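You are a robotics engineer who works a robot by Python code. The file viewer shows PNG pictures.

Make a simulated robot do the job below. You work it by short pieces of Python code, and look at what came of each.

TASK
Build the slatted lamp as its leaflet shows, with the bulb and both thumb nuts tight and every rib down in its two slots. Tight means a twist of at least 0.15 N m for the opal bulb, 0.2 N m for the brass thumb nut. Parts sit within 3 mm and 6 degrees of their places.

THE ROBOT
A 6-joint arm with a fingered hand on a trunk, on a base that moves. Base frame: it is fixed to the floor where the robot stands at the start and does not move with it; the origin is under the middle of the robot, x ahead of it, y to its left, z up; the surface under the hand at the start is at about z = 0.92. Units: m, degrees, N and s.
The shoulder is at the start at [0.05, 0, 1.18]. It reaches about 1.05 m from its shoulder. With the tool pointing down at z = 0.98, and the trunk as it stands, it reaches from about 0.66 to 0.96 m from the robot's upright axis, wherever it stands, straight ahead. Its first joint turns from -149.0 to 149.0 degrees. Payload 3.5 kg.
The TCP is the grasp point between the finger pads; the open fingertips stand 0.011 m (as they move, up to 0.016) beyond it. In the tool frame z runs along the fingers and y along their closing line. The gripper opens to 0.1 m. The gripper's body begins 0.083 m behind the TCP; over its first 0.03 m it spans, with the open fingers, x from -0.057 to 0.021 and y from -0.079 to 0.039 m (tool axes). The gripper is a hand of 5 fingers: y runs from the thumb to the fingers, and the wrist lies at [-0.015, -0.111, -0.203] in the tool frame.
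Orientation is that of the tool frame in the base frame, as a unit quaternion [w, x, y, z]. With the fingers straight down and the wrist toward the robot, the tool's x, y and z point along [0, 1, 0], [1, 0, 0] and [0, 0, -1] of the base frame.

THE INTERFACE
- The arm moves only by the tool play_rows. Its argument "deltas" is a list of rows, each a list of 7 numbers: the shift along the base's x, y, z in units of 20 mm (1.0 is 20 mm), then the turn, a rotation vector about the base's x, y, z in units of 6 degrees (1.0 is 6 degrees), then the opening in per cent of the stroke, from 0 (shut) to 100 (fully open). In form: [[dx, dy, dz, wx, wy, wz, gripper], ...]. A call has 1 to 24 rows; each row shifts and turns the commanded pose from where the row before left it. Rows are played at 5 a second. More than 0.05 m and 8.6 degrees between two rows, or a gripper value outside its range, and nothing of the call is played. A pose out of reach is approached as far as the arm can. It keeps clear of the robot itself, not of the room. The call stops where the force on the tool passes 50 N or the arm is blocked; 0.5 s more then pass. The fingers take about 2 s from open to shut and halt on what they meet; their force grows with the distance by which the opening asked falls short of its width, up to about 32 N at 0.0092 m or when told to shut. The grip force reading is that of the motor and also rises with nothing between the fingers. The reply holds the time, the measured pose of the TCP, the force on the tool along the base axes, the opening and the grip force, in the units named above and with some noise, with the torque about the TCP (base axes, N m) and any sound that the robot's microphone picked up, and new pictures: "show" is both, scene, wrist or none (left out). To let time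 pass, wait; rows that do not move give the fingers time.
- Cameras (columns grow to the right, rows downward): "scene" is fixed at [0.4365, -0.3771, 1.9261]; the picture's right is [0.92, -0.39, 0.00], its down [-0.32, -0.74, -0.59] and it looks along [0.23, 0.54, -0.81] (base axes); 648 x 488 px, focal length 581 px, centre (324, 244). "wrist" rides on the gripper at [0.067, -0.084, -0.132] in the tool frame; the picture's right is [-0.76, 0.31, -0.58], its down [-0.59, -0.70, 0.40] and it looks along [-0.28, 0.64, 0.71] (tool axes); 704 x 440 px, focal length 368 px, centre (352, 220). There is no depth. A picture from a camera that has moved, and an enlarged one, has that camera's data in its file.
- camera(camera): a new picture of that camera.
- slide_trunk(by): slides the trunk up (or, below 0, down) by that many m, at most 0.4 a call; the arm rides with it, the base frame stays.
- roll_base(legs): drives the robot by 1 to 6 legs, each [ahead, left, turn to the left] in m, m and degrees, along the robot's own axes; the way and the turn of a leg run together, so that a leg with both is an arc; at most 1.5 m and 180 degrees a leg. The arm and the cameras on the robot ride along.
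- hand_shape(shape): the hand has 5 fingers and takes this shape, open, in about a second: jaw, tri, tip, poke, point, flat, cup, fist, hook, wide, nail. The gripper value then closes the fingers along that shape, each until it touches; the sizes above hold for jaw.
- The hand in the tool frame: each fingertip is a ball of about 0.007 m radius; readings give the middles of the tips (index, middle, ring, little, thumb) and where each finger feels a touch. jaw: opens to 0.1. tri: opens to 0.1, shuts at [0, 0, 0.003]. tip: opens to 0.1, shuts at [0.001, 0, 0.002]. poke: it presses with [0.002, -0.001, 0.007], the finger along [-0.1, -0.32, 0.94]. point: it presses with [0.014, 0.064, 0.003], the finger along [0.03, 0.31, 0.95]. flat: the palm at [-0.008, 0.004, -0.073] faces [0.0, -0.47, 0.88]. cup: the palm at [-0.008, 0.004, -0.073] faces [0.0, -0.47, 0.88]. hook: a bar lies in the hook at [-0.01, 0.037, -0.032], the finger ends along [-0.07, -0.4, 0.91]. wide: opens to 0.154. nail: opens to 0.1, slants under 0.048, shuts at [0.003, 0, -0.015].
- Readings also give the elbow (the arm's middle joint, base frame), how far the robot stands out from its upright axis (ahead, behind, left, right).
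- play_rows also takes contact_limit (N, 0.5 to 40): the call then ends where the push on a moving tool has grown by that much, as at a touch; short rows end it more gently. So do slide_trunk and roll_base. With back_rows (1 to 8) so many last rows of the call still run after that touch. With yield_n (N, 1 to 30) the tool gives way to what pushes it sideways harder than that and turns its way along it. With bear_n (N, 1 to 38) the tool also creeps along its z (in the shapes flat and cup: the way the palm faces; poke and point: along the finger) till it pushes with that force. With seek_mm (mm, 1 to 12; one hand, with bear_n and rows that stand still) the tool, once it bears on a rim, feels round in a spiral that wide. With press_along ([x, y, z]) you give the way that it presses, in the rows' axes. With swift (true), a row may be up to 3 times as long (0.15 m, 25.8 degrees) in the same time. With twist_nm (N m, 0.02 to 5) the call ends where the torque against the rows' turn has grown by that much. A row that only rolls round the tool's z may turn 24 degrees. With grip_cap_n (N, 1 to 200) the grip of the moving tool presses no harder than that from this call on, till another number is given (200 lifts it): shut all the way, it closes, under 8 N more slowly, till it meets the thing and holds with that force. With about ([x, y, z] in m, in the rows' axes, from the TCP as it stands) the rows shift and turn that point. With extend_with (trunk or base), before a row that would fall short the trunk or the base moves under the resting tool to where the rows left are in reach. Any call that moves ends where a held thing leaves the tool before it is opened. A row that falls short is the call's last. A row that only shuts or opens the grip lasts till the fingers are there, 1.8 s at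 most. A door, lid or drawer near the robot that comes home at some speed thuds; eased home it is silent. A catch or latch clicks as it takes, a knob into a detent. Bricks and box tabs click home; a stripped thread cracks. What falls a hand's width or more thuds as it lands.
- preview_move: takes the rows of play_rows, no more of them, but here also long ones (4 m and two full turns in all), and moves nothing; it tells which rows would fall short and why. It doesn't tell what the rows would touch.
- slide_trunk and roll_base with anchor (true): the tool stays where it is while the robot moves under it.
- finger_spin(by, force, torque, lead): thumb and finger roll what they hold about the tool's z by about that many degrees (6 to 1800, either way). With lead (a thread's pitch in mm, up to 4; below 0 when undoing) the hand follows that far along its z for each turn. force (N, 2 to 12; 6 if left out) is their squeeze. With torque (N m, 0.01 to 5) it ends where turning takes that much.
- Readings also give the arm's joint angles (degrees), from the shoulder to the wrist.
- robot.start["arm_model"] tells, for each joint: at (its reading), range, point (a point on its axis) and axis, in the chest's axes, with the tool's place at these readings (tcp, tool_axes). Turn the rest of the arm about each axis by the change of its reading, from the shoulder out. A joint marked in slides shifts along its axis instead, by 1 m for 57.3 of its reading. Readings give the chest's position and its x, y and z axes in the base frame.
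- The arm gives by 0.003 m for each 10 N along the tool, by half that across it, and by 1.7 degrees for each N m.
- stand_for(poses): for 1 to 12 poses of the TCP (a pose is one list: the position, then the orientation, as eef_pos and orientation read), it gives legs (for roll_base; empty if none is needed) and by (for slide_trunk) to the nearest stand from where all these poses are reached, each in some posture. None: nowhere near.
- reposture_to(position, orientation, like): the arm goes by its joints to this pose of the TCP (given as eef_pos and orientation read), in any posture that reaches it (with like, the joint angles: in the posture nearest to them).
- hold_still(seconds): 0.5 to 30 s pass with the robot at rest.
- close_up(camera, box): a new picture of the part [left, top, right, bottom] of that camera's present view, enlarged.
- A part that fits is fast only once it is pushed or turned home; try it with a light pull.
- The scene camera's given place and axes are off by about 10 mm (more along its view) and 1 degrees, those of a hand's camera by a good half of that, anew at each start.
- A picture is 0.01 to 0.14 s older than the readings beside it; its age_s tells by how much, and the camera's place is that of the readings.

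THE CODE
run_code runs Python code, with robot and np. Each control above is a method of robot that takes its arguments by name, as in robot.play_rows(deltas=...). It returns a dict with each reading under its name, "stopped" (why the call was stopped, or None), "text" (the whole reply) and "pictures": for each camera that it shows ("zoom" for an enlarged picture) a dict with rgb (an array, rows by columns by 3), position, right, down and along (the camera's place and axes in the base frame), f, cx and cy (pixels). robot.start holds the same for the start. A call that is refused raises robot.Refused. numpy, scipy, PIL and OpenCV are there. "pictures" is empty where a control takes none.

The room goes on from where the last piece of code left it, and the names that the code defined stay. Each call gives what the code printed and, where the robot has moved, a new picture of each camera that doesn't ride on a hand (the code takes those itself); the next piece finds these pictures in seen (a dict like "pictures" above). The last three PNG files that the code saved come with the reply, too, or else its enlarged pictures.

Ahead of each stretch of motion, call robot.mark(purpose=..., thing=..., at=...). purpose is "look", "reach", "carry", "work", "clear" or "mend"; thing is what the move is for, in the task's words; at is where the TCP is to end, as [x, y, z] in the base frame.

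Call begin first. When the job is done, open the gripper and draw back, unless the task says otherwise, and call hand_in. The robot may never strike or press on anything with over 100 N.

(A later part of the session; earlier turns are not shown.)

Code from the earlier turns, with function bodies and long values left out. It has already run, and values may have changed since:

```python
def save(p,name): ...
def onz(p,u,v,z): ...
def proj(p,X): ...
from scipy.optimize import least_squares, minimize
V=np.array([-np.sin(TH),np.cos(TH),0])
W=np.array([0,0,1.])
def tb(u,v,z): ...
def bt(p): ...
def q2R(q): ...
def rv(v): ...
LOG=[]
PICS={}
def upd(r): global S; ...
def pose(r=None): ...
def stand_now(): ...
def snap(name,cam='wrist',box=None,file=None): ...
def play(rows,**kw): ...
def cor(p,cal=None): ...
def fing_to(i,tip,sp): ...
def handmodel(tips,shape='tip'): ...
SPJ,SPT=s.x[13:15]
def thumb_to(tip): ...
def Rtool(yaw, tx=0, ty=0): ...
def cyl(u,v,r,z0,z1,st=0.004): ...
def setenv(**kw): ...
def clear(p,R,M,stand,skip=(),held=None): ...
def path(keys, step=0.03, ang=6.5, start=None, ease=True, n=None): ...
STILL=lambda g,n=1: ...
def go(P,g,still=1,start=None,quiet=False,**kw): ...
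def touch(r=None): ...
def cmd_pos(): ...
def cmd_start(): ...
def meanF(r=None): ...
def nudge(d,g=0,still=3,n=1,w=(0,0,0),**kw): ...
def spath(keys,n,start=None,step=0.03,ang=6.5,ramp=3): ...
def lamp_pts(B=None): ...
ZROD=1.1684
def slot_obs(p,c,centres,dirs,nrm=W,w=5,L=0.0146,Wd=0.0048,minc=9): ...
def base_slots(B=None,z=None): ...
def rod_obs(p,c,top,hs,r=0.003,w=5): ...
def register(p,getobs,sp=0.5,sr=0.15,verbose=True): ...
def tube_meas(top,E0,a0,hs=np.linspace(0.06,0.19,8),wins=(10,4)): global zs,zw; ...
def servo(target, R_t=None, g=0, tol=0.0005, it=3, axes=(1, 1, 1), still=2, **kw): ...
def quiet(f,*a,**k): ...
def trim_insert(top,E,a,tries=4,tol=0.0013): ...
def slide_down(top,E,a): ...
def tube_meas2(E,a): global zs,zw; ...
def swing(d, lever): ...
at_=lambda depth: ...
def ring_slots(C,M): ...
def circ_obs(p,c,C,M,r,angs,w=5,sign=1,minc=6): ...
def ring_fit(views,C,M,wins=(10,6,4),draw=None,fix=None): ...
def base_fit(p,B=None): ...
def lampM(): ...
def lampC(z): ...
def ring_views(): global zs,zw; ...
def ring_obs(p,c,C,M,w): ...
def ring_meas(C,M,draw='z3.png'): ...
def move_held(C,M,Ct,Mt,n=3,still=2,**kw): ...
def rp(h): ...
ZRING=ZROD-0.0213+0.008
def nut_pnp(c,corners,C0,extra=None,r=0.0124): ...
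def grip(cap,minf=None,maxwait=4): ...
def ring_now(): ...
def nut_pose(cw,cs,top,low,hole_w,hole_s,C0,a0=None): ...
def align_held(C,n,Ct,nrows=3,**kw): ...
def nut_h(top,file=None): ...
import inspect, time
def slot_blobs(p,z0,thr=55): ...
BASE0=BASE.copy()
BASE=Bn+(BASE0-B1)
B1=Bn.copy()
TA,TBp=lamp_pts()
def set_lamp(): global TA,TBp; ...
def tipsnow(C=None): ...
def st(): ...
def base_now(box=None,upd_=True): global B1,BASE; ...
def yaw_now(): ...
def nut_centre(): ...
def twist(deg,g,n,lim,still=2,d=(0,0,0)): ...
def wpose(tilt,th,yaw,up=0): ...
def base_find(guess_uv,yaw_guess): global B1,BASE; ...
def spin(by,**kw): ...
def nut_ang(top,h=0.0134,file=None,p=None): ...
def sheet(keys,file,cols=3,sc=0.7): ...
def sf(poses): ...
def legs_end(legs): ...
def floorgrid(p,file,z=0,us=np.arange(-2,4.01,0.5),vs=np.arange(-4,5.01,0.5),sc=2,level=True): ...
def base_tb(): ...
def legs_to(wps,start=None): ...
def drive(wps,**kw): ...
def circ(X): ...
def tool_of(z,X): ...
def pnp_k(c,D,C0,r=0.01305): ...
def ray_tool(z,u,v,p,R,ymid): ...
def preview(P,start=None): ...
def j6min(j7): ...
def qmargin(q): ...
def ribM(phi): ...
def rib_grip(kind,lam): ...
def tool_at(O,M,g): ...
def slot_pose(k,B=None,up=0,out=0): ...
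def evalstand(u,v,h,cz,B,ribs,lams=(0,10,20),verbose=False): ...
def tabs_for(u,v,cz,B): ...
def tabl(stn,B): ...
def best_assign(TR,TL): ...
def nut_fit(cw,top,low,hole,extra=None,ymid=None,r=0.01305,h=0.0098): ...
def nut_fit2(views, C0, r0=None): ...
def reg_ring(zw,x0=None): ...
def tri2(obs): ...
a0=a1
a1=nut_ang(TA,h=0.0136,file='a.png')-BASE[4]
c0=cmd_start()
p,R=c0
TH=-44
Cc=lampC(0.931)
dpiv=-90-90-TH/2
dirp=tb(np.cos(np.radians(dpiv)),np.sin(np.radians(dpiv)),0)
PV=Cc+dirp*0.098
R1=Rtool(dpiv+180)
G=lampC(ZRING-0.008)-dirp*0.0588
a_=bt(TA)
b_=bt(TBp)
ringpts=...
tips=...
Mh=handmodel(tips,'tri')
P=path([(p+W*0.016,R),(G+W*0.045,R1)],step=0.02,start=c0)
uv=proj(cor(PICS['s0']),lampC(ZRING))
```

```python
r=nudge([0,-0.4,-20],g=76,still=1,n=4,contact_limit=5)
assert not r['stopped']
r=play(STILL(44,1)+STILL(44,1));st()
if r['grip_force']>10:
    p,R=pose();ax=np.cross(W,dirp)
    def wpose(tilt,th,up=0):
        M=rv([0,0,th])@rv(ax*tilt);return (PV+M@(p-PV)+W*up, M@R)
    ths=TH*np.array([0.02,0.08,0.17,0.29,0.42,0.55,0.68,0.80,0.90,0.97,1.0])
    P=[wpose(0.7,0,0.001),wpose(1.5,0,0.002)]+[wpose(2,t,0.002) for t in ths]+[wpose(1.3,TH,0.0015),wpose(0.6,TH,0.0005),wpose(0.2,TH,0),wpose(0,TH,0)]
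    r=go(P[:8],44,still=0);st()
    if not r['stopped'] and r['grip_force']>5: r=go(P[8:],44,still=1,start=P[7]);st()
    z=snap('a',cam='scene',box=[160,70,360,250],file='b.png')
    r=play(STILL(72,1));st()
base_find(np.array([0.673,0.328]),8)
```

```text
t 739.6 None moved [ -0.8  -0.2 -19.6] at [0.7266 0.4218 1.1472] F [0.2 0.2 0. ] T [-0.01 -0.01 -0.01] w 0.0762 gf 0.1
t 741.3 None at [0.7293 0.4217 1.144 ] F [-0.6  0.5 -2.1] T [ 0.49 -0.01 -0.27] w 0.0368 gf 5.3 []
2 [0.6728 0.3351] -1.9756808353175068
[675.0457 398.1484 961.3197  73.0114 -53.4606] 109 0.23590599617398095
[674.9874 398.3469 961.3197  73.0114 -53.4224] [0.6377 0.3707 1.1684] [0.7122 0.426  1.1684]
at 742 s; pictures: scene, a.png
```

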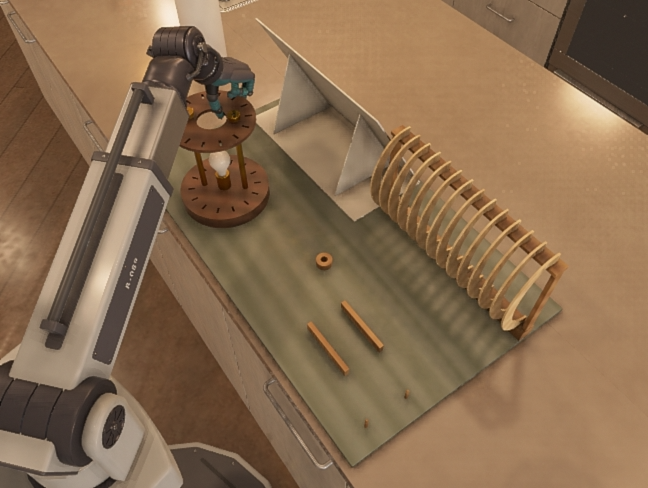

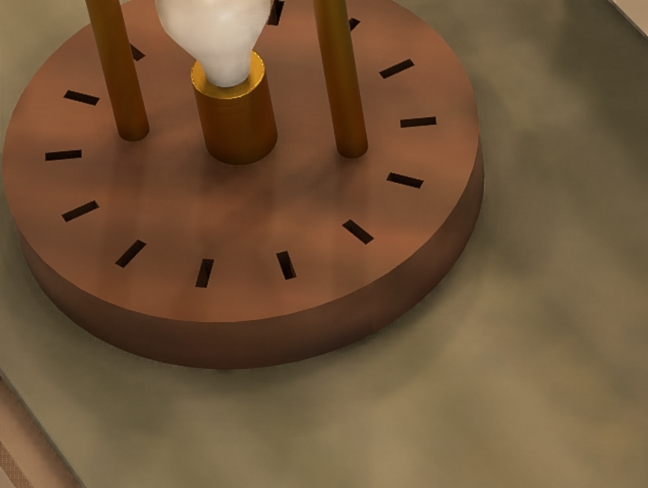

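```python
BASE[4]+=4*360/14;B1[4]+=4*360/14;set_lamp();print(BASE)
print(S['text'])
uv=proj(cor(PICS['s0']),lampC(ZRING));z=snap('rs',cam='scene',box=[uv[0]-30,uv[1]-45,uv[0]+60,uv[1]+22],file='a.png');z=snap('w',file='w.png')
```

```text
[674.9874 398.3469 961.3197  73.0114  49.4348]
time: 741.3
eef_pos: [0.6237, 0.5663, 1.144]
orientation: [-0.003, 0.47, 0.883, 0.003]
contact_force: [3.3, 2.3, -3.0]
mean force: [-0.72, 0.38, -2.07]
ft_torque: [0.48, 0.09, -0.27]
width: 0.0368
grip_force: 5.3
shape: tri
fingertips: [[0.0099, 0.0263, 0.0037], [-0.0094, 0.0264, 0.0042], [-0.0234, -0.0192, -0.0494], [-0.0321, -0.0168, -0.0579], [0.0002, -0.0306, 0.0029]]
joint angles: [-26.3, 106.5, 0.0, 6.2, -12.8, -71.4, 21.5]
elbow: [0.4842, 0.4082, 1.3208]
joints allow a turn about the tool's z of: [80.0, -70.0]
trunk travel left (down, up): [-0.675, 0.035]
robot x, y, heading: [0.1707, 0.0033, 28.6]
stands out: [0.726, 0.33, 0.352, 0.31]
chest position: [0.1715, 0.005, 1.1802]
chest axes: [[0.8778, 0.4791, -0.0001], [-0.4791, 0.8778, -0.0016], [-0.0007, 0.0014, 1.0]]
stops so far: 1, the hardest at 59 N
at 742 s; pictures: a.png, w.png
```

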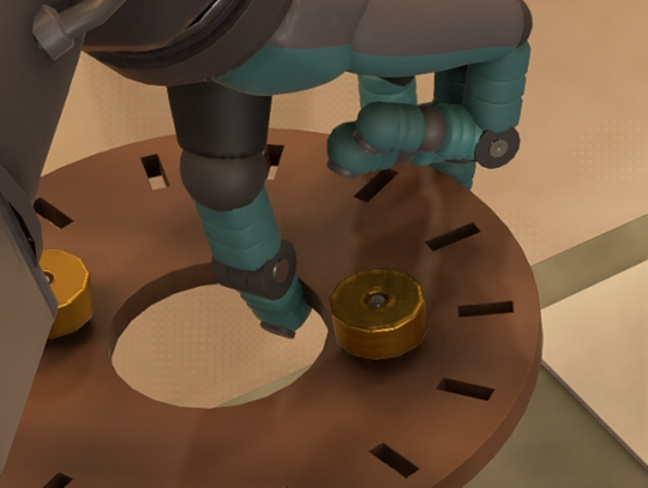

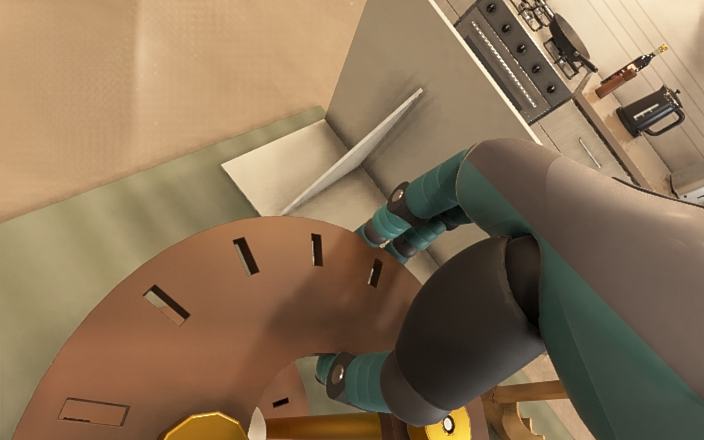

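```python
Cc=lampC(0.931);TH=-43;dpiv=-180-TH/2;dirp=tb(np.cos(np.radians(dpiv)),np.sin(np.radians(dpiv)),0);PV=Cc+dirp*0.098
c0=cmd_start()
r=play(STILL(38,1));st()
p,R=c0;ax=np.cross(W,dirp)
def wpose(tilt,th,up=0):
    M=rv([0,0,th])@rv(ax*tilt);return (PV+M@(p-PV)+W*up, M@R)
ths=TH*np.array([0.02,0.08,0.17,0.29,0.42,0.55,0.68,0.80,0.90,0.97,1.0])
P=[wpose(0.7,0,0.001),wpose(1.5,0,0.002)]+[wpose(2,t,0.002) for t in ths]+[wpose(1.3,TH,0.0015),wpose(0.6,TH,0.0005),wpose(0.2,TH,0),wpose(0,TH,0)]
r=go(P[:6],38,still=0,start=c0);st()
if not r['stopped'] and np.linalg.norm(meanF())<22: r=go(P[6:],38,still=1,start=P[5]);st()
z=snap('a',cam='scene',box=[160,70,360,250],file='b.png')
```

```text
t 742.5 None at [0.7291 0.4211 1.1476] F [ 1.6  0.4 -1.2] T [ 0.53 -0.22 -0.22] w 0.042 gf 21.0 []
t 744.6 stop stopped in row 6: the force on the tool passed its limit at 62 N (the readings are from after the stop); the commanded pose is now the measured one at [0.732  0.3885 1.1625] err mm [2.5 0.8 7.7] deg [-0.05 -0.09  0.37] F [0.3 0.1 1.2] w 0.0193 gf 27.3
t 744.6 stopped in row 6: the force on the tool passed its limit at 62 N (the readings are from after the stop); the commanded pose is now the measured one at [0.732  0.3885 1.1625] F [0.3 0.1 1.2] T [ 0.01 -0.   -0.01] w 0.0193 gf 27.3 []
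at 745 s; hardest force stop 62 N; pictures: scene, b.png
```

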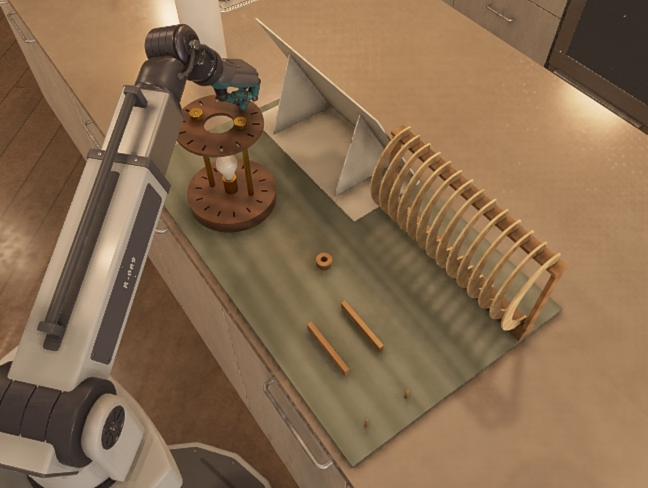

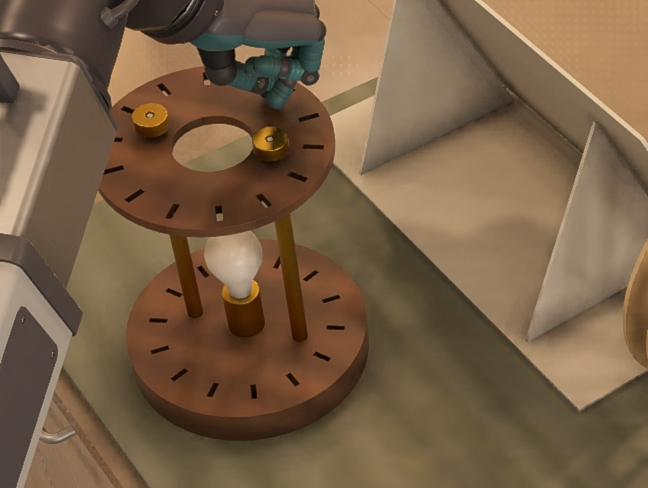

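```python
print(S['text'])
base_find(np.array([0.672,0.370]),33)
uv=proj(cor(PICS['s0']),lampC(ZRING));z=snap('rs',cam='scene',box=[uv[0]-30,uv[1]-45,uv[0]+60,uv[1]+22],file='b.png');z=snap('w',file='w.png');tipsnow(lampC(ZRING))
```

```text
time: 744.6
eef_pos: [0.6334, 0.5344, 1.1625]
orientation: [0.008, 0.56, 0.828, 0.018]
contact_force: [0.3, 0.2, 1.2]
ft_torque: [0.01, 0.0, -0.01]
width: 0.0193
grip_force: 27.3
shape: tri
fingertips: [[0.0065, 0.0073, -0.0001], [-0.01, 0.0024, -0.0052], [-0.0235, -0.0181, -0.0561], [-0.0321, -0.0171, -0.0623], [0.0003, 0.0103, -0.0113]]
joint angles: [-26.3, 108.3, 0.0, 5.5, -20.7, -74.8, 32.7]
elbow: [0.4743, 0.3971, 1.3274]
joints allow a turn about the tool's z of: [70.0, -80.0]
trunk travel left (down, up): [-0.676, 0.034]
robot x, y, heading: [0.1706, 0.0033, 28.6]
stands out: [0.706, 0.33, 0.343, 0.31]
chest position: [0.1716, 0.0021, 1.1804]
chest axes: [[0.8777, 0.4793, 0.0006], [-0.4793, 0.8777, -0.0013], [-0.0011, 0.0009, 1.0]]
stops so far: 2, the hardest at 62 N
stopped in row 6: the force on the tool passed its limit at 62 N (the readings are from after the stop); the commanded pose is now the measured one
13 [0.6814 0.3788] 39.07781520389386
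[681.4755 378.835  961.3197  73.0114  39.0513] 120 0.2643323898144053
[681.4171 379.0335 961.3197  73.0114  39.0895] [0.7107 0.343  1.1684] [0.6522 0.415  1.1684]
tips [[56.7, 17.1, 7.8], [54.5, -0.1, 12.6], [60.3, 11.3, 19.1]]
at 745 s; pictures: a.png, b.png, w.png
```

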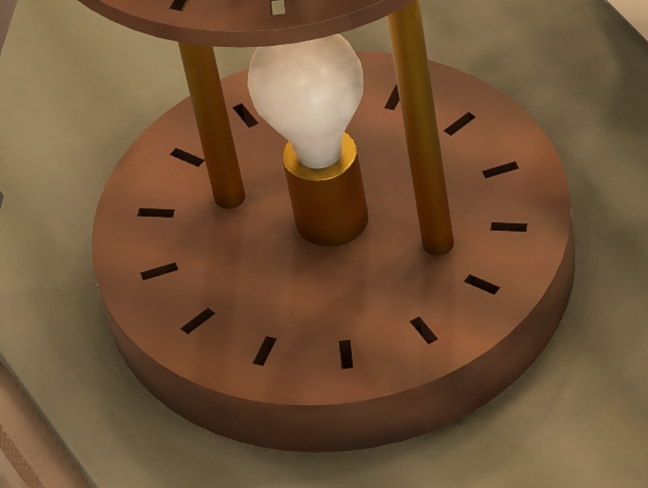

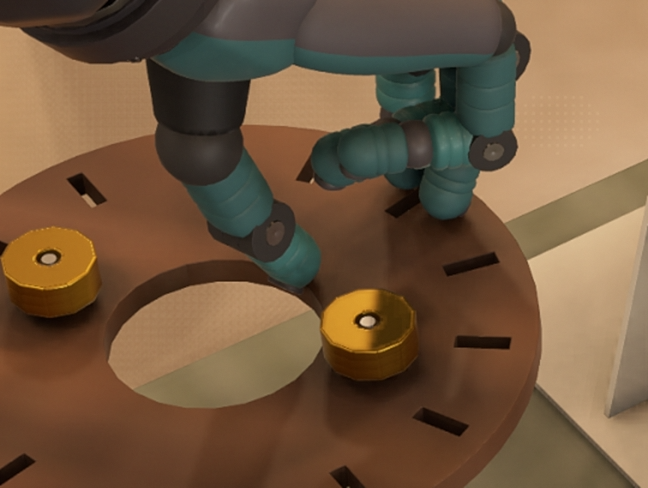

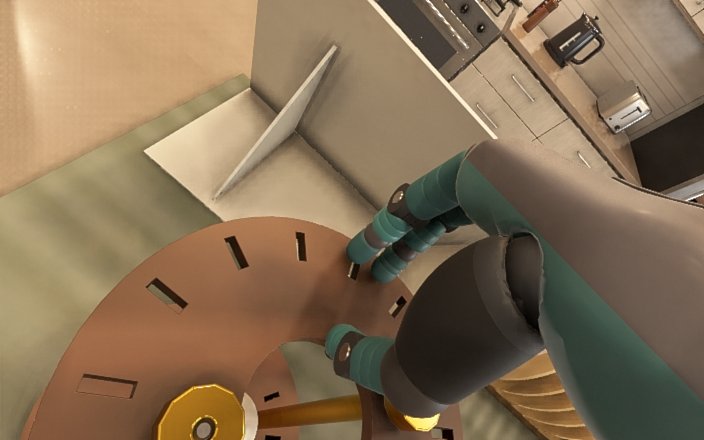

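```python
def nuts_rel():
    a=(nut_ang(TA,h=0.0136)-BASE[4])%30;b=(nut_ang(TBp,h=0.0136)-BASE[4])%30;print('A rel',round(a,1),'(13.6)  B rel',round(b,1),'(28.6)')
nuts_rel()
c0=cmd_start();p,R=c0;R1=Rtool(5);G=np.r_[TA[:2],1.1690]+R1[:,1]*0.0003-V*0.001
P=path([(p+W*0.012,R),(p+W*0.026+(G-p)*[0.3,0.3,0],R1),(G+W*0.022,R1),(G+W*0.009,R1)],step=0.014,ang=7,start=c0)
robot.mark(purpose='mend',thing='lamp base',at=list(map(float,G)))
r=go(P,[38,38]+[31]*(len(P)-2),still=3,start=c0);tipsnow(np.r_[TA[:2],ZRING]);touch()
z=snap('wz',box=[308,279,388,329],file='w.png');c=cor(z);print(proj(c,TA))
```

```text
nut angle 21.2 off [-0.8   0.49  0.05] score 1293
nut angle 19.5 off [ 0.07 -0.3  -0.11] score 1185
A rel 12.1 (13.6)  B rel 10.4 (28.6)
t 747.6 stop None at [0.7092 0.3404 1.1887] err mm [-1.8 -1.6 10.7] deg [-0.26 -0.23  0.05] F [-0.6 -0.3  0.2] w 0.0315 gf 0.1
tips [[20.5, 8.7, 29.9], [22.2, -9.6, 29.5], [-25.1, -4.4, 30.5]]
['mean force: [0.25, 0.1, 0.28]', 'ft_torque: [0.01, -0.02, 0.03]', 'fingertips: [[0.0093, 0.0229, 0.0037], [-0.009, 0.023, 0.0042], [-0.0237, -0.0173, -0.0409], [-0.0334, -0.0166, -0.0475], [0.0003, -0.0237, 0.003]]']
[241.6855 212.7185]
at 748 s; pictures: scene, w.png
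```

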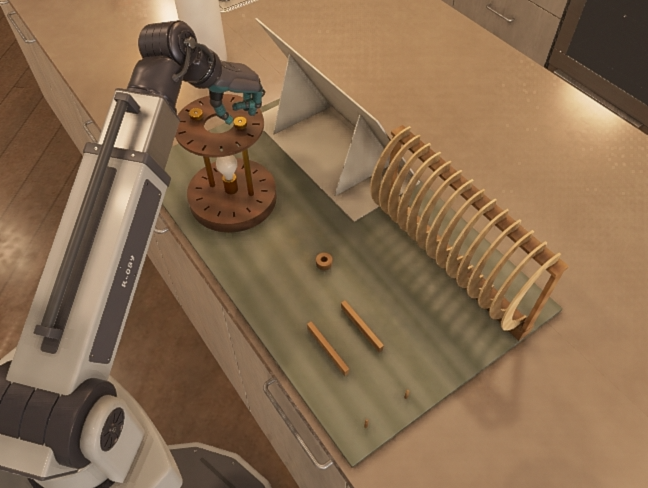

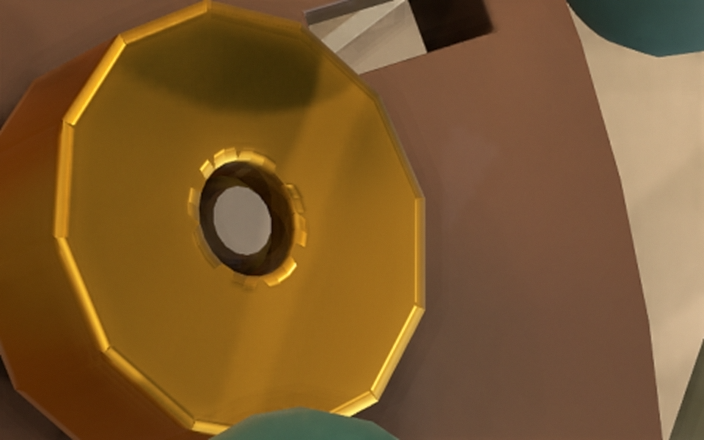

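```python
nut_ang(TBp,h=0.0136,file='a.png');print(nut_h(TBp))
# older views
Bold=np.array([654.0,393.93,961.3,73,38.28]);ta,tbb=lamp_pts(Bold)
z=dict(PICS['rw']);a=nut_ang(tbb,h=0.0136,p=z,file='b.png');print('t607 rel',(a-38.28)%30)
Bold=np.array([672.74,399.6,961.3,73,50.82]);ta,tbb=lamp_pts(Bold)
z=dict(PICS['ns']);a=nut_ang(tbb,h=0.0136,p=z,file='c.png');print('t717 rel',(a-50.82)%30)
```

```text
nut angle 20.8 off [ 0.01 -0.3   0.1 ] score 1202
13.65
nut angle 11.0 off [-1.27 -0.96  0.31] score 1432
t607 rel 2.673288812665991
nut angle 22.7 off [ 0.68 -0.51  0.02] score 1059
t717 rel 1.8797762316273818
at 748 s; pictures: a.png, b.png, c.png
```

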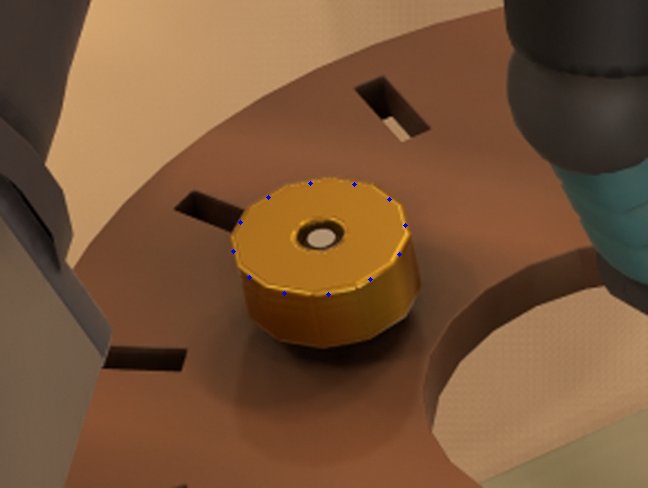

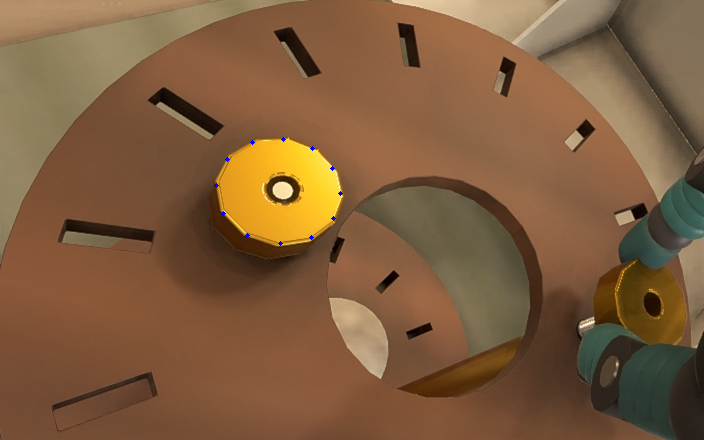

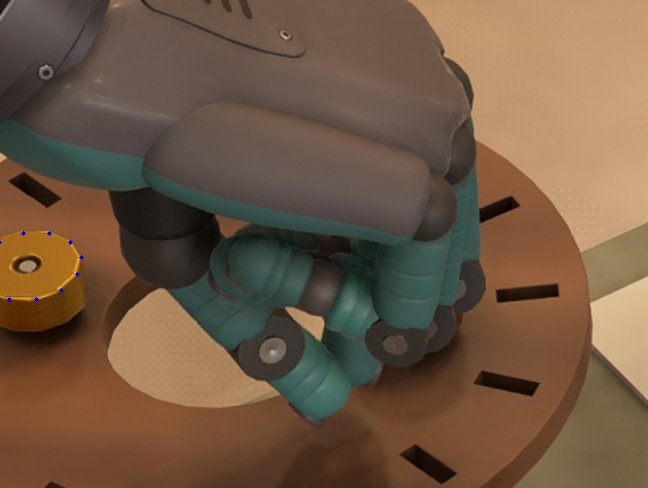

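```python
p,R=pose();X=onz(c,242,221,ZROD);o=R.T@(X-p)*1000;print(o)
d=bt(R@np.array([o[0]*0.7+0.3*(R.T@(TA-p))[0]*1000-0.0,o[1]+0.3,0]));d[2]=(1.169-(p[2]+cmd_pos()[2])/2)*1000;print(d)
r=nudge(d,g=31,still=1,n=4,contact_limit=5);tipsnow(np.r_[TA[:2],ZRING])
assert not r['stopped']
Cc=lampC(0.931);TH=-28;dpiv=-175;dirp=tb(np.cos(np.radians(dpiv)),np.sin(np.radians(dpiv)),0);PV=Cc+dirp*0.098;ax=np.cross(W,dirp)
print('end centre',bt(PV+rv([0,0,TH])@(Cc-PV)),BASE[4]+TH)
p,R=pose()
def wpose(tilt,th,up=0):
    M=rv([0,0,th])@rv(ax*tilt);return (PV+M@(p-PV)+W*up, M@R)
ths=TH*np.linspace(0,1,14)[1:]
P=[wpose(0.5,0,0.0005),wpose(1.0,-0.7,0.001)]+[wpose(1.3,t,0.001) for t in ths]+[wpose(0.7,TH,0.0005),wpose(0.1,TH,0)]
r=play(STILL(17,1));st();print(nut_centre()[1])
r=go(P[:8],17,still=0,start=(p,R),contact_limit=14);st()
ok=not r['stopped'] and r['grip_force']>3
if ok: print(nut_centre()[1]);r=go(P[8:],17,still=0,start=P[7],contact_limit=14);st()
if not r['stopped']: r=play(STILL(30,1));st()
z=snap('a',cam='scene',box=[160,70,360,250],file='b.png')
```

```text
[ 2.3358  1.2309 20.2935]
[  1.3139   2.5249 -19.7103]
t 749.1 None moved [  0.4   2.  -19.8] at [0.7096 0.3424 1.1689] F [-0.7 -0.1  0.2] T [ 0.01 -0.    0.02] w 0.0315 gf 0.0
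tips [[20.9, 10.6, 10.1], [22.6, -7.6, 9.7], [-24.7, -2.4, 10.7]]
end centre [0.674  0.3322 0.931 ] 11.089503899261281
t 750.4 None at [0.7082 0.3428 1.1683] F [-1.2 -0.1 -0. ] T [0.03 0.03 0.01] w 0.0205 gf 18.6 ['touch: [[0.0057, 0.0119, 0.0027], [-0.0061, 0.0127, 0.0016], -, -, [-0.0001, -0.0108, 0.0027]]']
[-0.8186  1.6016]
t 752.5 stop None at [0.6983 0.3196 1.1747] err mm [3.6 3.9 2.1] deg [ 0.45 -0.51  0.14] F [3.6 4.4 6.1] w 0.0196 gf 12.1
t 752.5 None at [0.6983 0.3196 1.1747] F [3.6 4.4 6.1] T [ 0.1  -0.17  0.06] w 0.0196 gf 12.1 ['touch: [[0.0089, 0.0156, 0.0092], [-0.0054, 0.0132, 0.0089], -, -, [-0.0002, -0.0057, 0.0067]]']
[3.5386 5.2861]
t 753.3 stop stopped in row 2: the held thing left the tool; the commanded pose is now the measured one at [0.6971 0.3178 1.1765] err mm [15.8 31.   7.4] deg [ 0.17 -1.93 14.73] F [-0.7 -0.   1.7] w 0.0149 gf 0.0
t 753.3 stopped in row 2: the held thing left the tool; the commanded pose is now the measured one at [0.6971 0.3178 1.1765] F [-0.7 -0.   1.7] T [ 0.04 -0.03 -0.03] w 0.0149 gf 0.0 ['touch: [[0.008, 0.0144, 0.0096], -, -, -, -]']
at 753 s; pictures: scene, b.png
```

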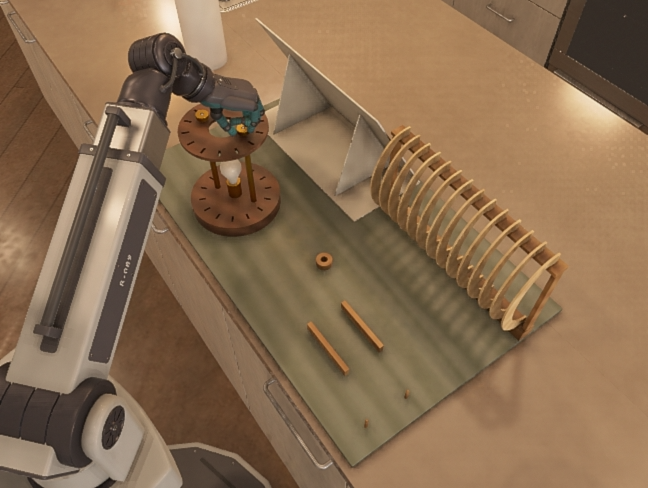

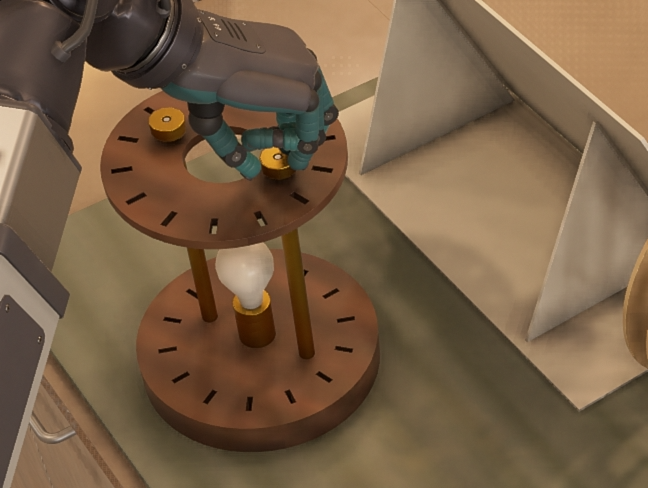

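```python
base_find(np.array([0.683,0.362]),29);print('from start mm',(BASE[:2]-BASE0[:2]).round(1),np.linalg.norm(BASE[:2]-BASE0[:2]).round(1),'deg',BASE[4]-BASE0[4]);tipsnow(np.r_[TA[:2],ZRING])
```

```text
10 [0.683  0.3638] 29.53208694463794
[682.9131 363.7535 961.3197  73.0114  29.5457] 100 0.2637788937934743
[682.8548 363.952  961.3197  73.0114  29.5839] [0.7058 0.3236 1.1684] [0.6599 0.4043 1.1684]
from start mm [-12.3  30.4] 32.8 deg 28.88442342035868
tips [[7.9, 0.5, 18.0], [5.6, -16.8, 17.6], [-25.6, -3.1, 18.5]]
at 753 s; pictures: a.png
```

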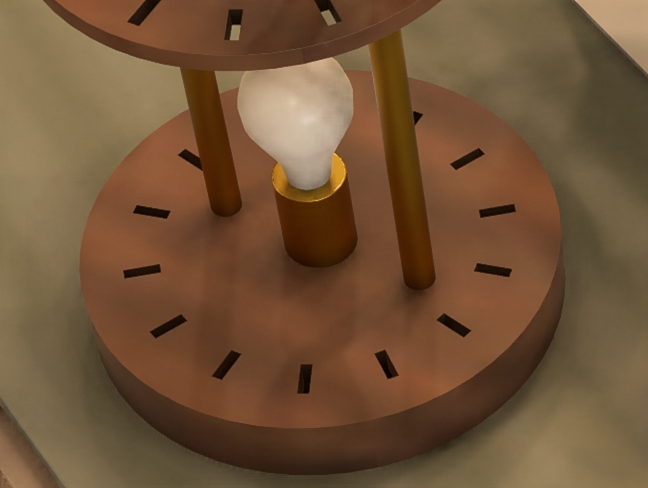

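```python
c0=cmd_start();p,R=c0;R1=Rtool(10);G=np.r_[TA[:2],1.1682]-V*0.001
r=go([(p+W*0.003+(G-p)*[0.4,0.4,0],R),(G+W*0.011,R1),(G+W*0.010,R1),(G+W*0.006,R1),(G+W*0.002,R1),(G,R1)],31,still=1,start=c0,contact_limit=5);tipsnow(np.r_[TA[:2],ZRING])
assert not r['stopped']
r=play(STILL(20,1));st()
dv=tb(np.cos(np.radians(-116)),np.sin(np.radians(-116)),0)
P=[(G+dv*0.032*f+W*0.0012*min(1,3*f),rv([0,0,-14*f])@R1) for f in np.linspace(0,1,8)[1:]]
r=go(P,20,still=0,start=(G,R1),contact_limit=14);st()
if not r['stopped']: r=play(STILL(30,1));st()
base_find(np.array([0.677,0.343]),17);print('from start mm',(BASE[:2]-BASE0[:2]).round(1),np.linalg.norm(BASE[:2]-BASE0[:2]).round(1),'deg',BASE[4]-BASE0[4]);tipsnow(np.r_[TA[:2],ZRING])
```

```text
Traceback (most recent call last):
  File "code211", line 2, in <module>
    r=go([(p+W*0.003+(G-p)*[0.4,0.4,0],R),(G+W*0.011,R1),(G+W*0.010,R1),(G+W*0.006,R1),(G+W*0.002,R1),(G,R1)],31,still=1,start=c0,contact_limit=5);tipsnow(np.r_[TA[:2],ZRING])
  File "code37", line 7, in go
    r=play(rows[i:i+24],**kw)
  File "code11", line 6, in play
    r=upd(robot.play_rows(deltas=rows,**kw));return r
          ~~~~~~~~~~~~~~~^^^^^^^^^^^^^^^^^^
Refused: row 2 steps farther than a row can; nothing moved
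at 753 s; pictures: scene
```

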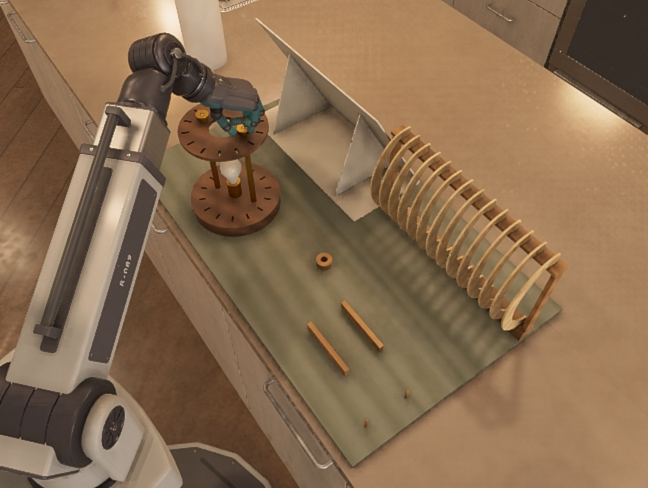

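```python
c0=cmd_start();p,R=c0;print(yaw_now());R1=Rtool(12);G=np.r_[TA[:2],1.1682]-V*0.001
P=[(p+W*0.003+(G-p)*[0.3,0.3,0],Rtool(-3)),(p+W*0.003+(G-p)*[0.7,0.7,0],Rtool(3)),(G+W*0.011,Rtool(9)),(G+W*0.010,R1),(G+W*0.006,R1),(G+W*0.002,R1),(G,R1)]
r=go(P,31,still=1,start=c0,contact_limit=5);tipsnow(np.r_[TA[:2],ZRING])
assert not r['stopped']
r=play(STILL(20,1));st()
dv=tb(np.cos(np.radians(-116)),np.sin(np.radians(-116)),0)
P=[(G+dv*0.032*f+W*0.0012*min(1,3*f),rv([0,0,-14*f])@R1) for f in np.linspace(0,1,8)[1:]]
r=go(P,20,still=0,start=(G,R1),contact_limit=14);st()
if not r['stopped']: r=play(STILL(30,1));st()
base_find(np.array([0.677,0.343]),17);print('from start mm',(BASE[:2]-BASE0[:2]).round(1),np.linalg.norm(BASE[:2]-BASE0[:2]).round(1),'deg',BASE[4]-BASE0[4]);tipsnow(np.r_[TA[:2],ZRING])
```

```text
-8.23665363492437
t 755.0 stop None at [0.7049 0.3225 1.1688] err mm [-0.9 -0.1  0.6] deg [-0.08  0.24  0.14] F [ 0.2 -0.2 -0.6] w 0.0315 gf 0.1
tips [[18.9, 12.5, 9.5], [22.8, -5.1, 9.4], [-24.2, -6.1, 10.4]]
t 756.3 None at [0.7055 0.3228 1.1681] F [-1.5 -0.2  0. ] T [-0.01 -0.02  0.01] w 0.0213 gf 11.2 ['touch: [[0.0066, 0.0109, 0.0033], [-0.0065, 0.009, 0.0017], -, -, [0.0, -0.0129, 0.0019]]']
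t 758.2 stop stopped in row 7: the held thing left the tool; the commanded pose is now the measured one at [0.697  0.3008 1.1692] err mm [ 5.3  7.  -0.2] deg [-0.09 -0.07  3.61] F [ 3.7 -1.2 -0.8] w 0.0207 gf 0.1
t 758.2 stopped in row 7: the held thing left the tool; the commanded pose is now the measured one at [0.697  0.3008 1.1692] F [ 3.7 -1.2 -0.8] T [-0.03  0.03 -0.05] w 0.0207 gf 0.1 ['touch: [[0.0099, 0.0151, 0.0034], -, -, -, -]']
11 [0.6822 0.3583] 26.054578728369147
[682.1277 358.1768 961.3197  73.0114  26.0809] 108 0.26922133384212577
[682.0694 358.3753 961.3197  73.0114  26.1191] [0.7025 0.3167 1.1684] [0.6616 0.4    1.1684]
from start mm [-13.1  24.8] 28.1 deg 25.419594128717193
tips [[14.2, -6.1, 9.5], [11.7, -23.9, 10.4], [-22.7, -16.9, 10.7]]
at 758 s; pictures: scene, a.png
```

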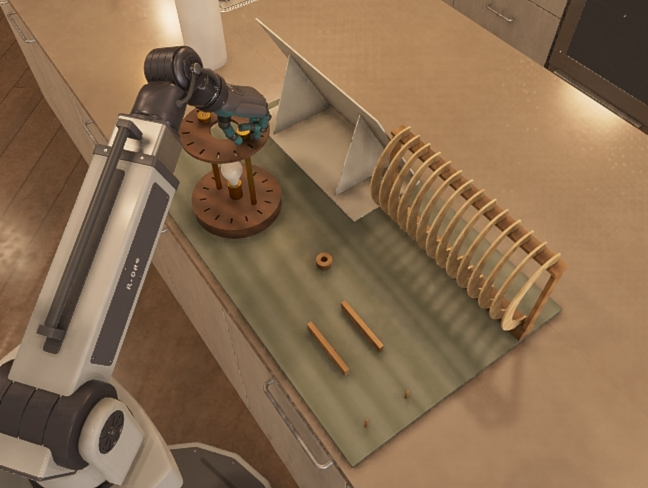

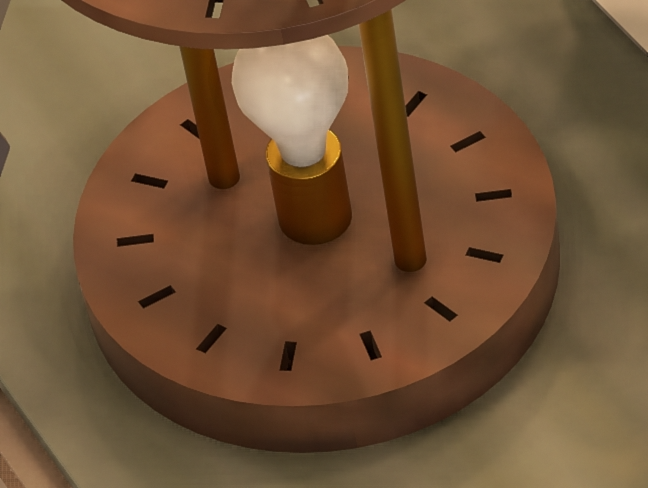

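```python
c0=cmd_start();p,R=c0;R1=Rtool(25);G=np.r_[TBp[:2],1.1680]+R1[:,1]*0.001
robot.mark(purpose='mend',thing='brass thumb nut',at=list(map(float,G)))
P=path([(p+tb(0.002,-0.003,0.003),R),(p+tb(0.002,-0.003,0.020),R),((p+G)/2+W*0.028,Rtool(12)),(G+W*0.022,R1)],step=0.018,ang=7,start=c0)
r=go(P,[22,22,22]+[35]*(len(P)-3),still=0,start=c0)
r=upd(robot.hand_shape(shape='tip'))
base_now();print('A rel',(nut_ang(TA,h=0.0136,file='a.png')-BASE[4])%30,'(13.6)')
G2=np.r_[TBp[:2],1.1680]+R1[:,1]*0.001
r=go([(G2+W*h,R1) for h in (0.020,0.018,0.015,0.013,0.011,0.009)],30,still=2,start=P[-1]);tipsnow();print(bt(cmd_pos()),bt(G2))
z=snap('wz',box=[308,279,388,329],file='w.png');c=cor(z);print(proj(c,TBp))
```

```text
t 760.6 stop None at [0.6628 0.4004 1.1886] err mm [ 0.2 -0.1 -1.4] deg [ 0.25 -0.05 -0.07] F [-0.5 -0.1  0. ] w 0.0339 gf 0.1
base [682.16 358.16 961.32  73.01  26.06] 108 0.26
nut angle 14.1 off [0.03 0.84 0.14] score 1391
A rel 18.03693195294823 (13.6)
t 763.6 stop None at [0.6627 0.4008 1.1778] err mm [0.1 0.4 0.8] deg [ 0.25 -0.05 -0.07] F [ 0.2 -0.1  0.4] w 0.0284 gf 0.0
tips [[11.1, 8.0, 20.1], [-7.4, -12.8, 56.6], [-14.4, -6.0, 22.4]]
[0.6635 0.4008 1.1762] [0.6626 0.4004 1.168 ]
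[378.5161 223.4136]
at 764 s; pictures: scene, a.png, w.png
```

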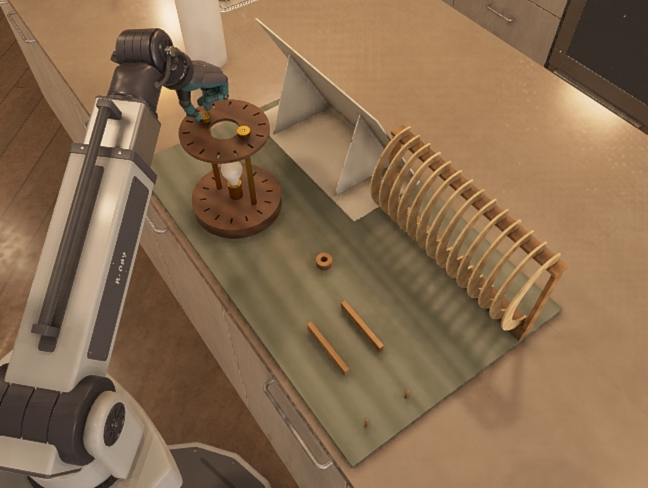

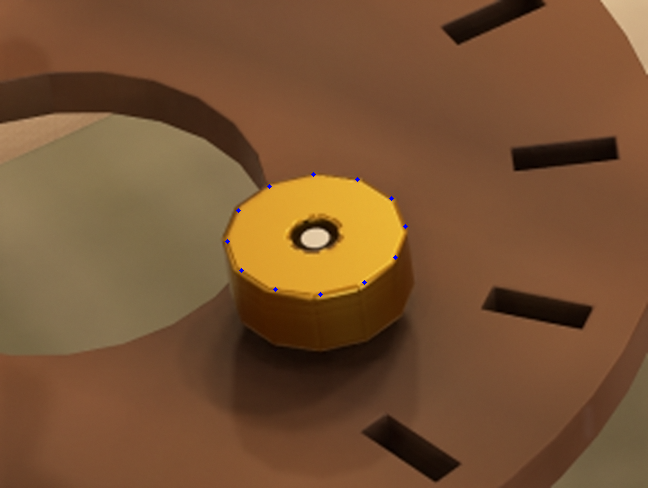

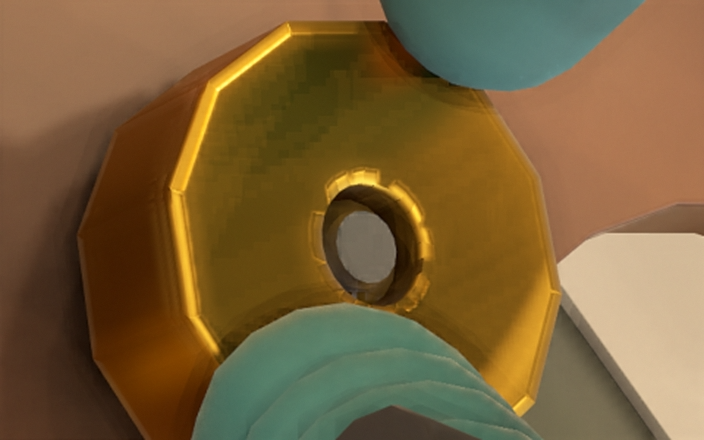

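```python
p,R=pose();X=onz(c,366,247,ZROD);o=R.T@(X-p)*1000;print(o)
d=bt(R@np.array([o[0]-0.3,o[1]+1.0,0]));d[2]=0;print(d)
r=nudge(d,g=31,still=2,n=1);tipsnow();ft=np.array(S['fingertips'])
if ft[0,1]>0.0195 and ft[4,1]<-0.0195:
    dz=(1.1679-(pose()[0][2]+cmd_pos()[2])/2)*1000
    r=nudge([0,0,dz],g=31,still=2,n=3);tipsnow()
z=snap('wz',box=[318,262,398,312],file='w.png');c=cor(z)
```

```text
[-0.1023 -2.9032  9.3919]
[-1.5563 -1.1669  0.    ]
t 764.4 None moved [-1.  -2.   0.1] at [0.6617 0.3988 1.1779] F [ 0.1  0.6 -0.2] T [ 0.01 -0.    0.  ] w 0.027 gf 0.1
tips [[20.0, 8.6, 18.4], [-7.2, -14.6, 55.2], [-20.4, -10.3, 19.5]]
t 765.5 None moved [-1.5  0.2 -9.4] at [0.6602 0.399  1.1685] F [-0.1 -0.1  0. ] T [-0.   -0.02 -0.02] w 0.027 gf 0.0
tips [[18.5, 8.8, 9.0], [-8.7, -14.4, 45.8], [-21.9, -10.1, 10.1]]
at 766 s; pictures: scene, w.png
```

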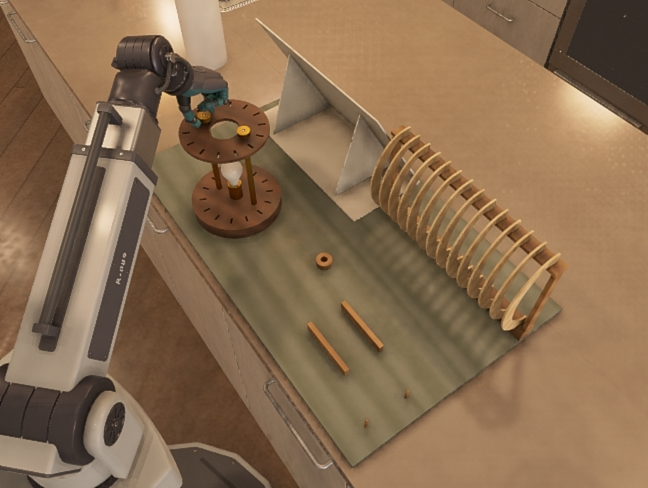

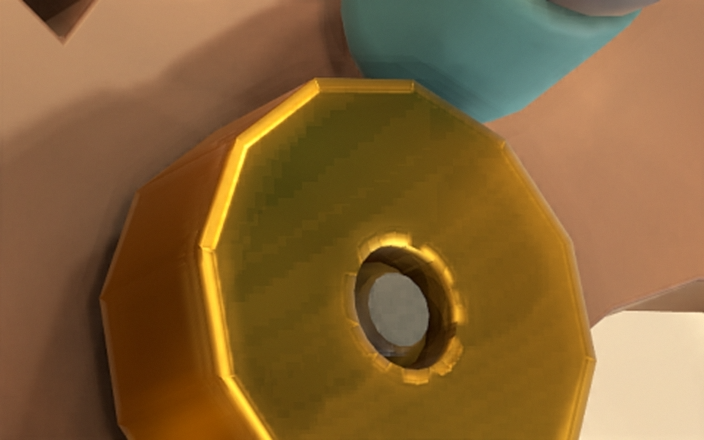

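```python
robot.mark(purpose='work',thing='brass thumb nut',at=list(map(float,pose()[0])))
a0=nut_ang(TBp,h=0.0136)-BASE[4]
r=spin(120,force=12)
try: base_now()
except Exception as e: print('base moved');base_find(BASE[:2]/1000,BASE[4])
a1=nut_ang(TBp,h=0.0136,file='a.png')-BASE[4];print('turned',(a1-a0+27)%30-27,'rel',a1%30,nut_h(TBp));tipsnow()
z=snap('wzB',box=[318,262,398,312],file='w.png')
```

```text
nut angle 25.3 off [-0.35  0.   -0.13] score 1079
['time: 772.8', 'mean force: [0.05, 0.55, 0.25]', 'width: 0.0259', 'fingers rolled: 52.0', 'strokes: 2', 'stopped: it turns too hard, or the strokes slip, at about 0.30 N m'] [0.6604 0.399  1.1686]
base [681.63 358.61 961.32  73.01  26.16] 108 0.25
nut angle 23.3 off [-0.06  0.12  0.13] score 1102
turned -2.0792033257426468 rel 27.078066077732878 13.55
tips [[17.4, 7.0, 9.9], [-8.9, -15.3, 51.3], [-21.4, -10.7, 10.1]]
at 773 s; pictures: scene, a.png, w.png
```

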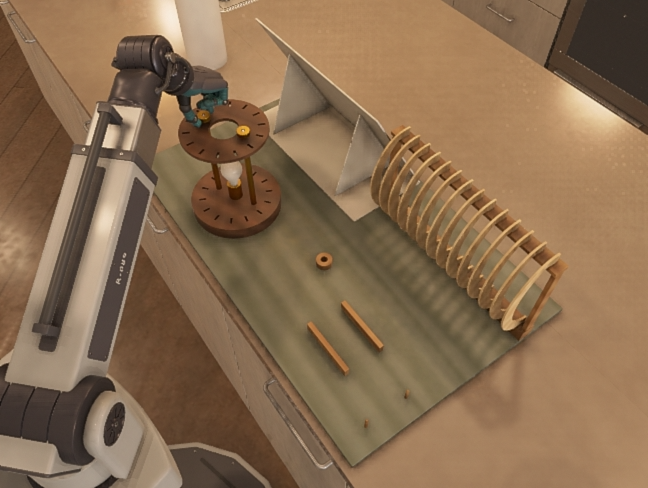

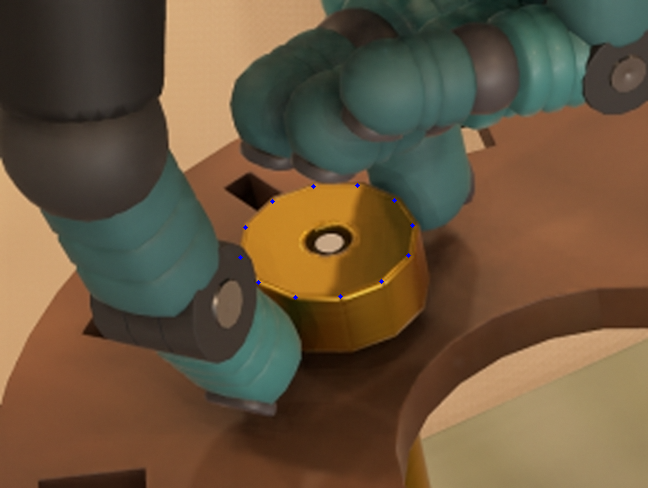

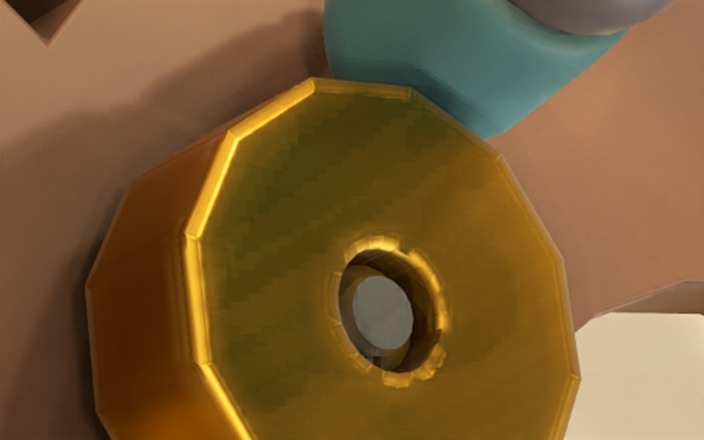

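```python
def phase(c,pts,z):
    X=np.array([onz(c,*q,z) for q in pts]);s=least_squares(lambda x:(np.linalg.norm(X[:,:2]-x,axis=1)-0.013)*1000,X.mean(0)[:2]);D=X[:,:2]-s.x
    return (np.degrees(np.angle(np.exp(12j*np.arctan2(D[:,1],D[:,0])).mean()))/12)%30,s.fun.round(2)
cB=cor(PICS['wzB']);ph,e=phase(cB,[(198,366),(185,234),(228,130),(314,77),(411,86),(501,153),(581,378)],1.1685);print('B now rel',(ph-BASE[4])%30,e,yaw_now())
l=[l for l in LOG if abs(l.get('time',0)-734.7)<0.06][0];Rl=q2R(l['orientation']);yl=np.degrees(np.arctan2(*bt(Rl[:,1])[[1,0]]))
ph,e=phase(cB,[(172,312),(193,191),(263,113),(358,96),(568,346)],1.1685);print('A then rel',(ph-yaw_now()+yl-50.17)%30,e)
uv=proj(cor(PICS['s0']),TA);z=snap('nA',cam='scene',box=[uv[0]-14,uv[1]-9,uv[0]+14,uv[1]+12],file='a.png')
```

```text
B now rel 25.53886929185463 [ 0.13  0.06 -0.02 -0.05  0.08  0.04  0.12] 24.92597853612878
A then rel 14.249319512637555 [ 0.02 -0.02 -0.02  0.03 -0.01]
at 773 s; pictures: a.png
```

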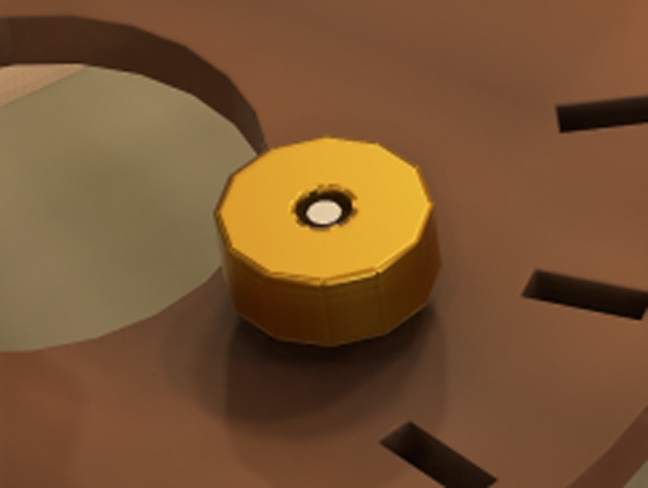

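```python
cA=cor(PICS['nA']);ph,e=phase(cA,[(215,212),(231,175),(272,149),(326,137),(377,142),(418,168),(433,204),(420,244),(380,273),(324,285),(270,277),(230,249)],1.1685);print('A now rel',(ph-BASE[4])%30,e)
```

```text
A now rel 14.931006018547874 [ 0.01  0.21 -0.09 -0.14  0.02 -0.23 -0.26  0.09  0.14 -0.03 -0.19 -0.39]
at 773 s; pictures: none, as the robot has not moved
```

```python
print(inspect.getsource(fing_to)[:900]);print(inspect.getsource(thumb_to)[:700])
def hand_tri(w,shape='tri'):
    y=w/2+0.006
    if shape=='tri': tips=np.array([[0.008,y,0.003],[-0.009,y,0.004],[-0.0235,-0.019,-0.052],[-0.032,-0.017,-0.06],[0,-y-0.001,0.003]])
    M,l=handmodel(tips,'tri');k=(l=='palm')&(M[:,0]-M[:,3]<-0.059);M[k,0]=-0.059+M[k,3];return M,l
for w in (0.004,0.012):
    y=w/2+0.006
    print((fing_to(0,np.array([0.008,y,0.003]),SPJ)*1000).round(0).tolist(),(fing_to(1,np.array([-0.009,y,0.004]),SPJ)*1000).round(0).tolist(),(thumb_to(np.array([0,-y-0.001,0.003]))*1000).round(0).tolist())
from matplotlib.path import Path as MP
```

```text
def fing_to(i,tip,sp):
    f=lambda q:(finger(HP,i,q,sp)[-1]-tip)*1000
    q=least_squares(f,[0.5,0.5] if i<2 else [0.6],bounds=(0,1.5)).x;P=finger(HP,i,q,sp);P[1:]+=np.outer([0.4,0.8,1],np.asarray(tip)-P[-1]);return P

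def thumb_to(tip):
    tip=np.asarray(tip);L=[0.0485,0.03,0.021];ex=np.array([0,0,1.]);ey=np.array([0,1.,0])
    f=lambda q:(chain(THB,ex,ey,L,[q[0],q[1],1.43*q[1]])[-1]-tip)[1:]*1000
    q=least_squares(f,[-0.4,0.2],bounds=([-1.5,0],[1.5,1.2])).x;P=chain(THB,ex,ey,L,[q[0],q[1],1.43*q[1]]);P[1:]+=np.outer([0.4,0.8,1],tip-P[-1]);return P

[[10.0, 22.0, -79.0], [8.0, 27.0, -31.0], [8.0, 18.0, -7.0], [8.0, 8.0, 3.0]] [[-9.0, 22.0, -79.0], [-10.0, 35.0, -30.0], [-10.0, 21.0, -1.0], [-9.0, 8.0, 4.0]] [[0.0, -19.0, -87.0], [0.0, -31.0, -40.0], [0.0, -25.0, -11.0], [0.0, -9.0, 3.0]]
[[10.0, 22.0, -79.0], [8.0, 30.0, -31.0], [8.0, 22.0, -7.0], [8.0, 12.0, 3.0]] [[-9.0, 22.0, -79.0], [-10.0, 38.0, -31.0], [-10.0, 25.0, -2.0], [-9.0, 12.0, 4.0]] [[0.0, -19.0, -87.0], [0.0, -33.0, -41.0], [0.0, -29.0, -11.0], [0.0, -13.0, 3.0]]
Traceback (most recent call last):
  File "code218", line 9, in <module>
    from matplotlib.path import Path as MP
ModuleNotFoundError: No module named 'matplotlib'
at 773 s; pictures: none, as the robot has not moved
```

```python
save(PICS['w5'],'a.png');save(PICS['w6'],'b.png')
z=snap('lf2',cam='scene',box=[340,70,420,150],file='c.png')
```

```text
at 773 s; pictures: a.png, b.png, c.png
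```

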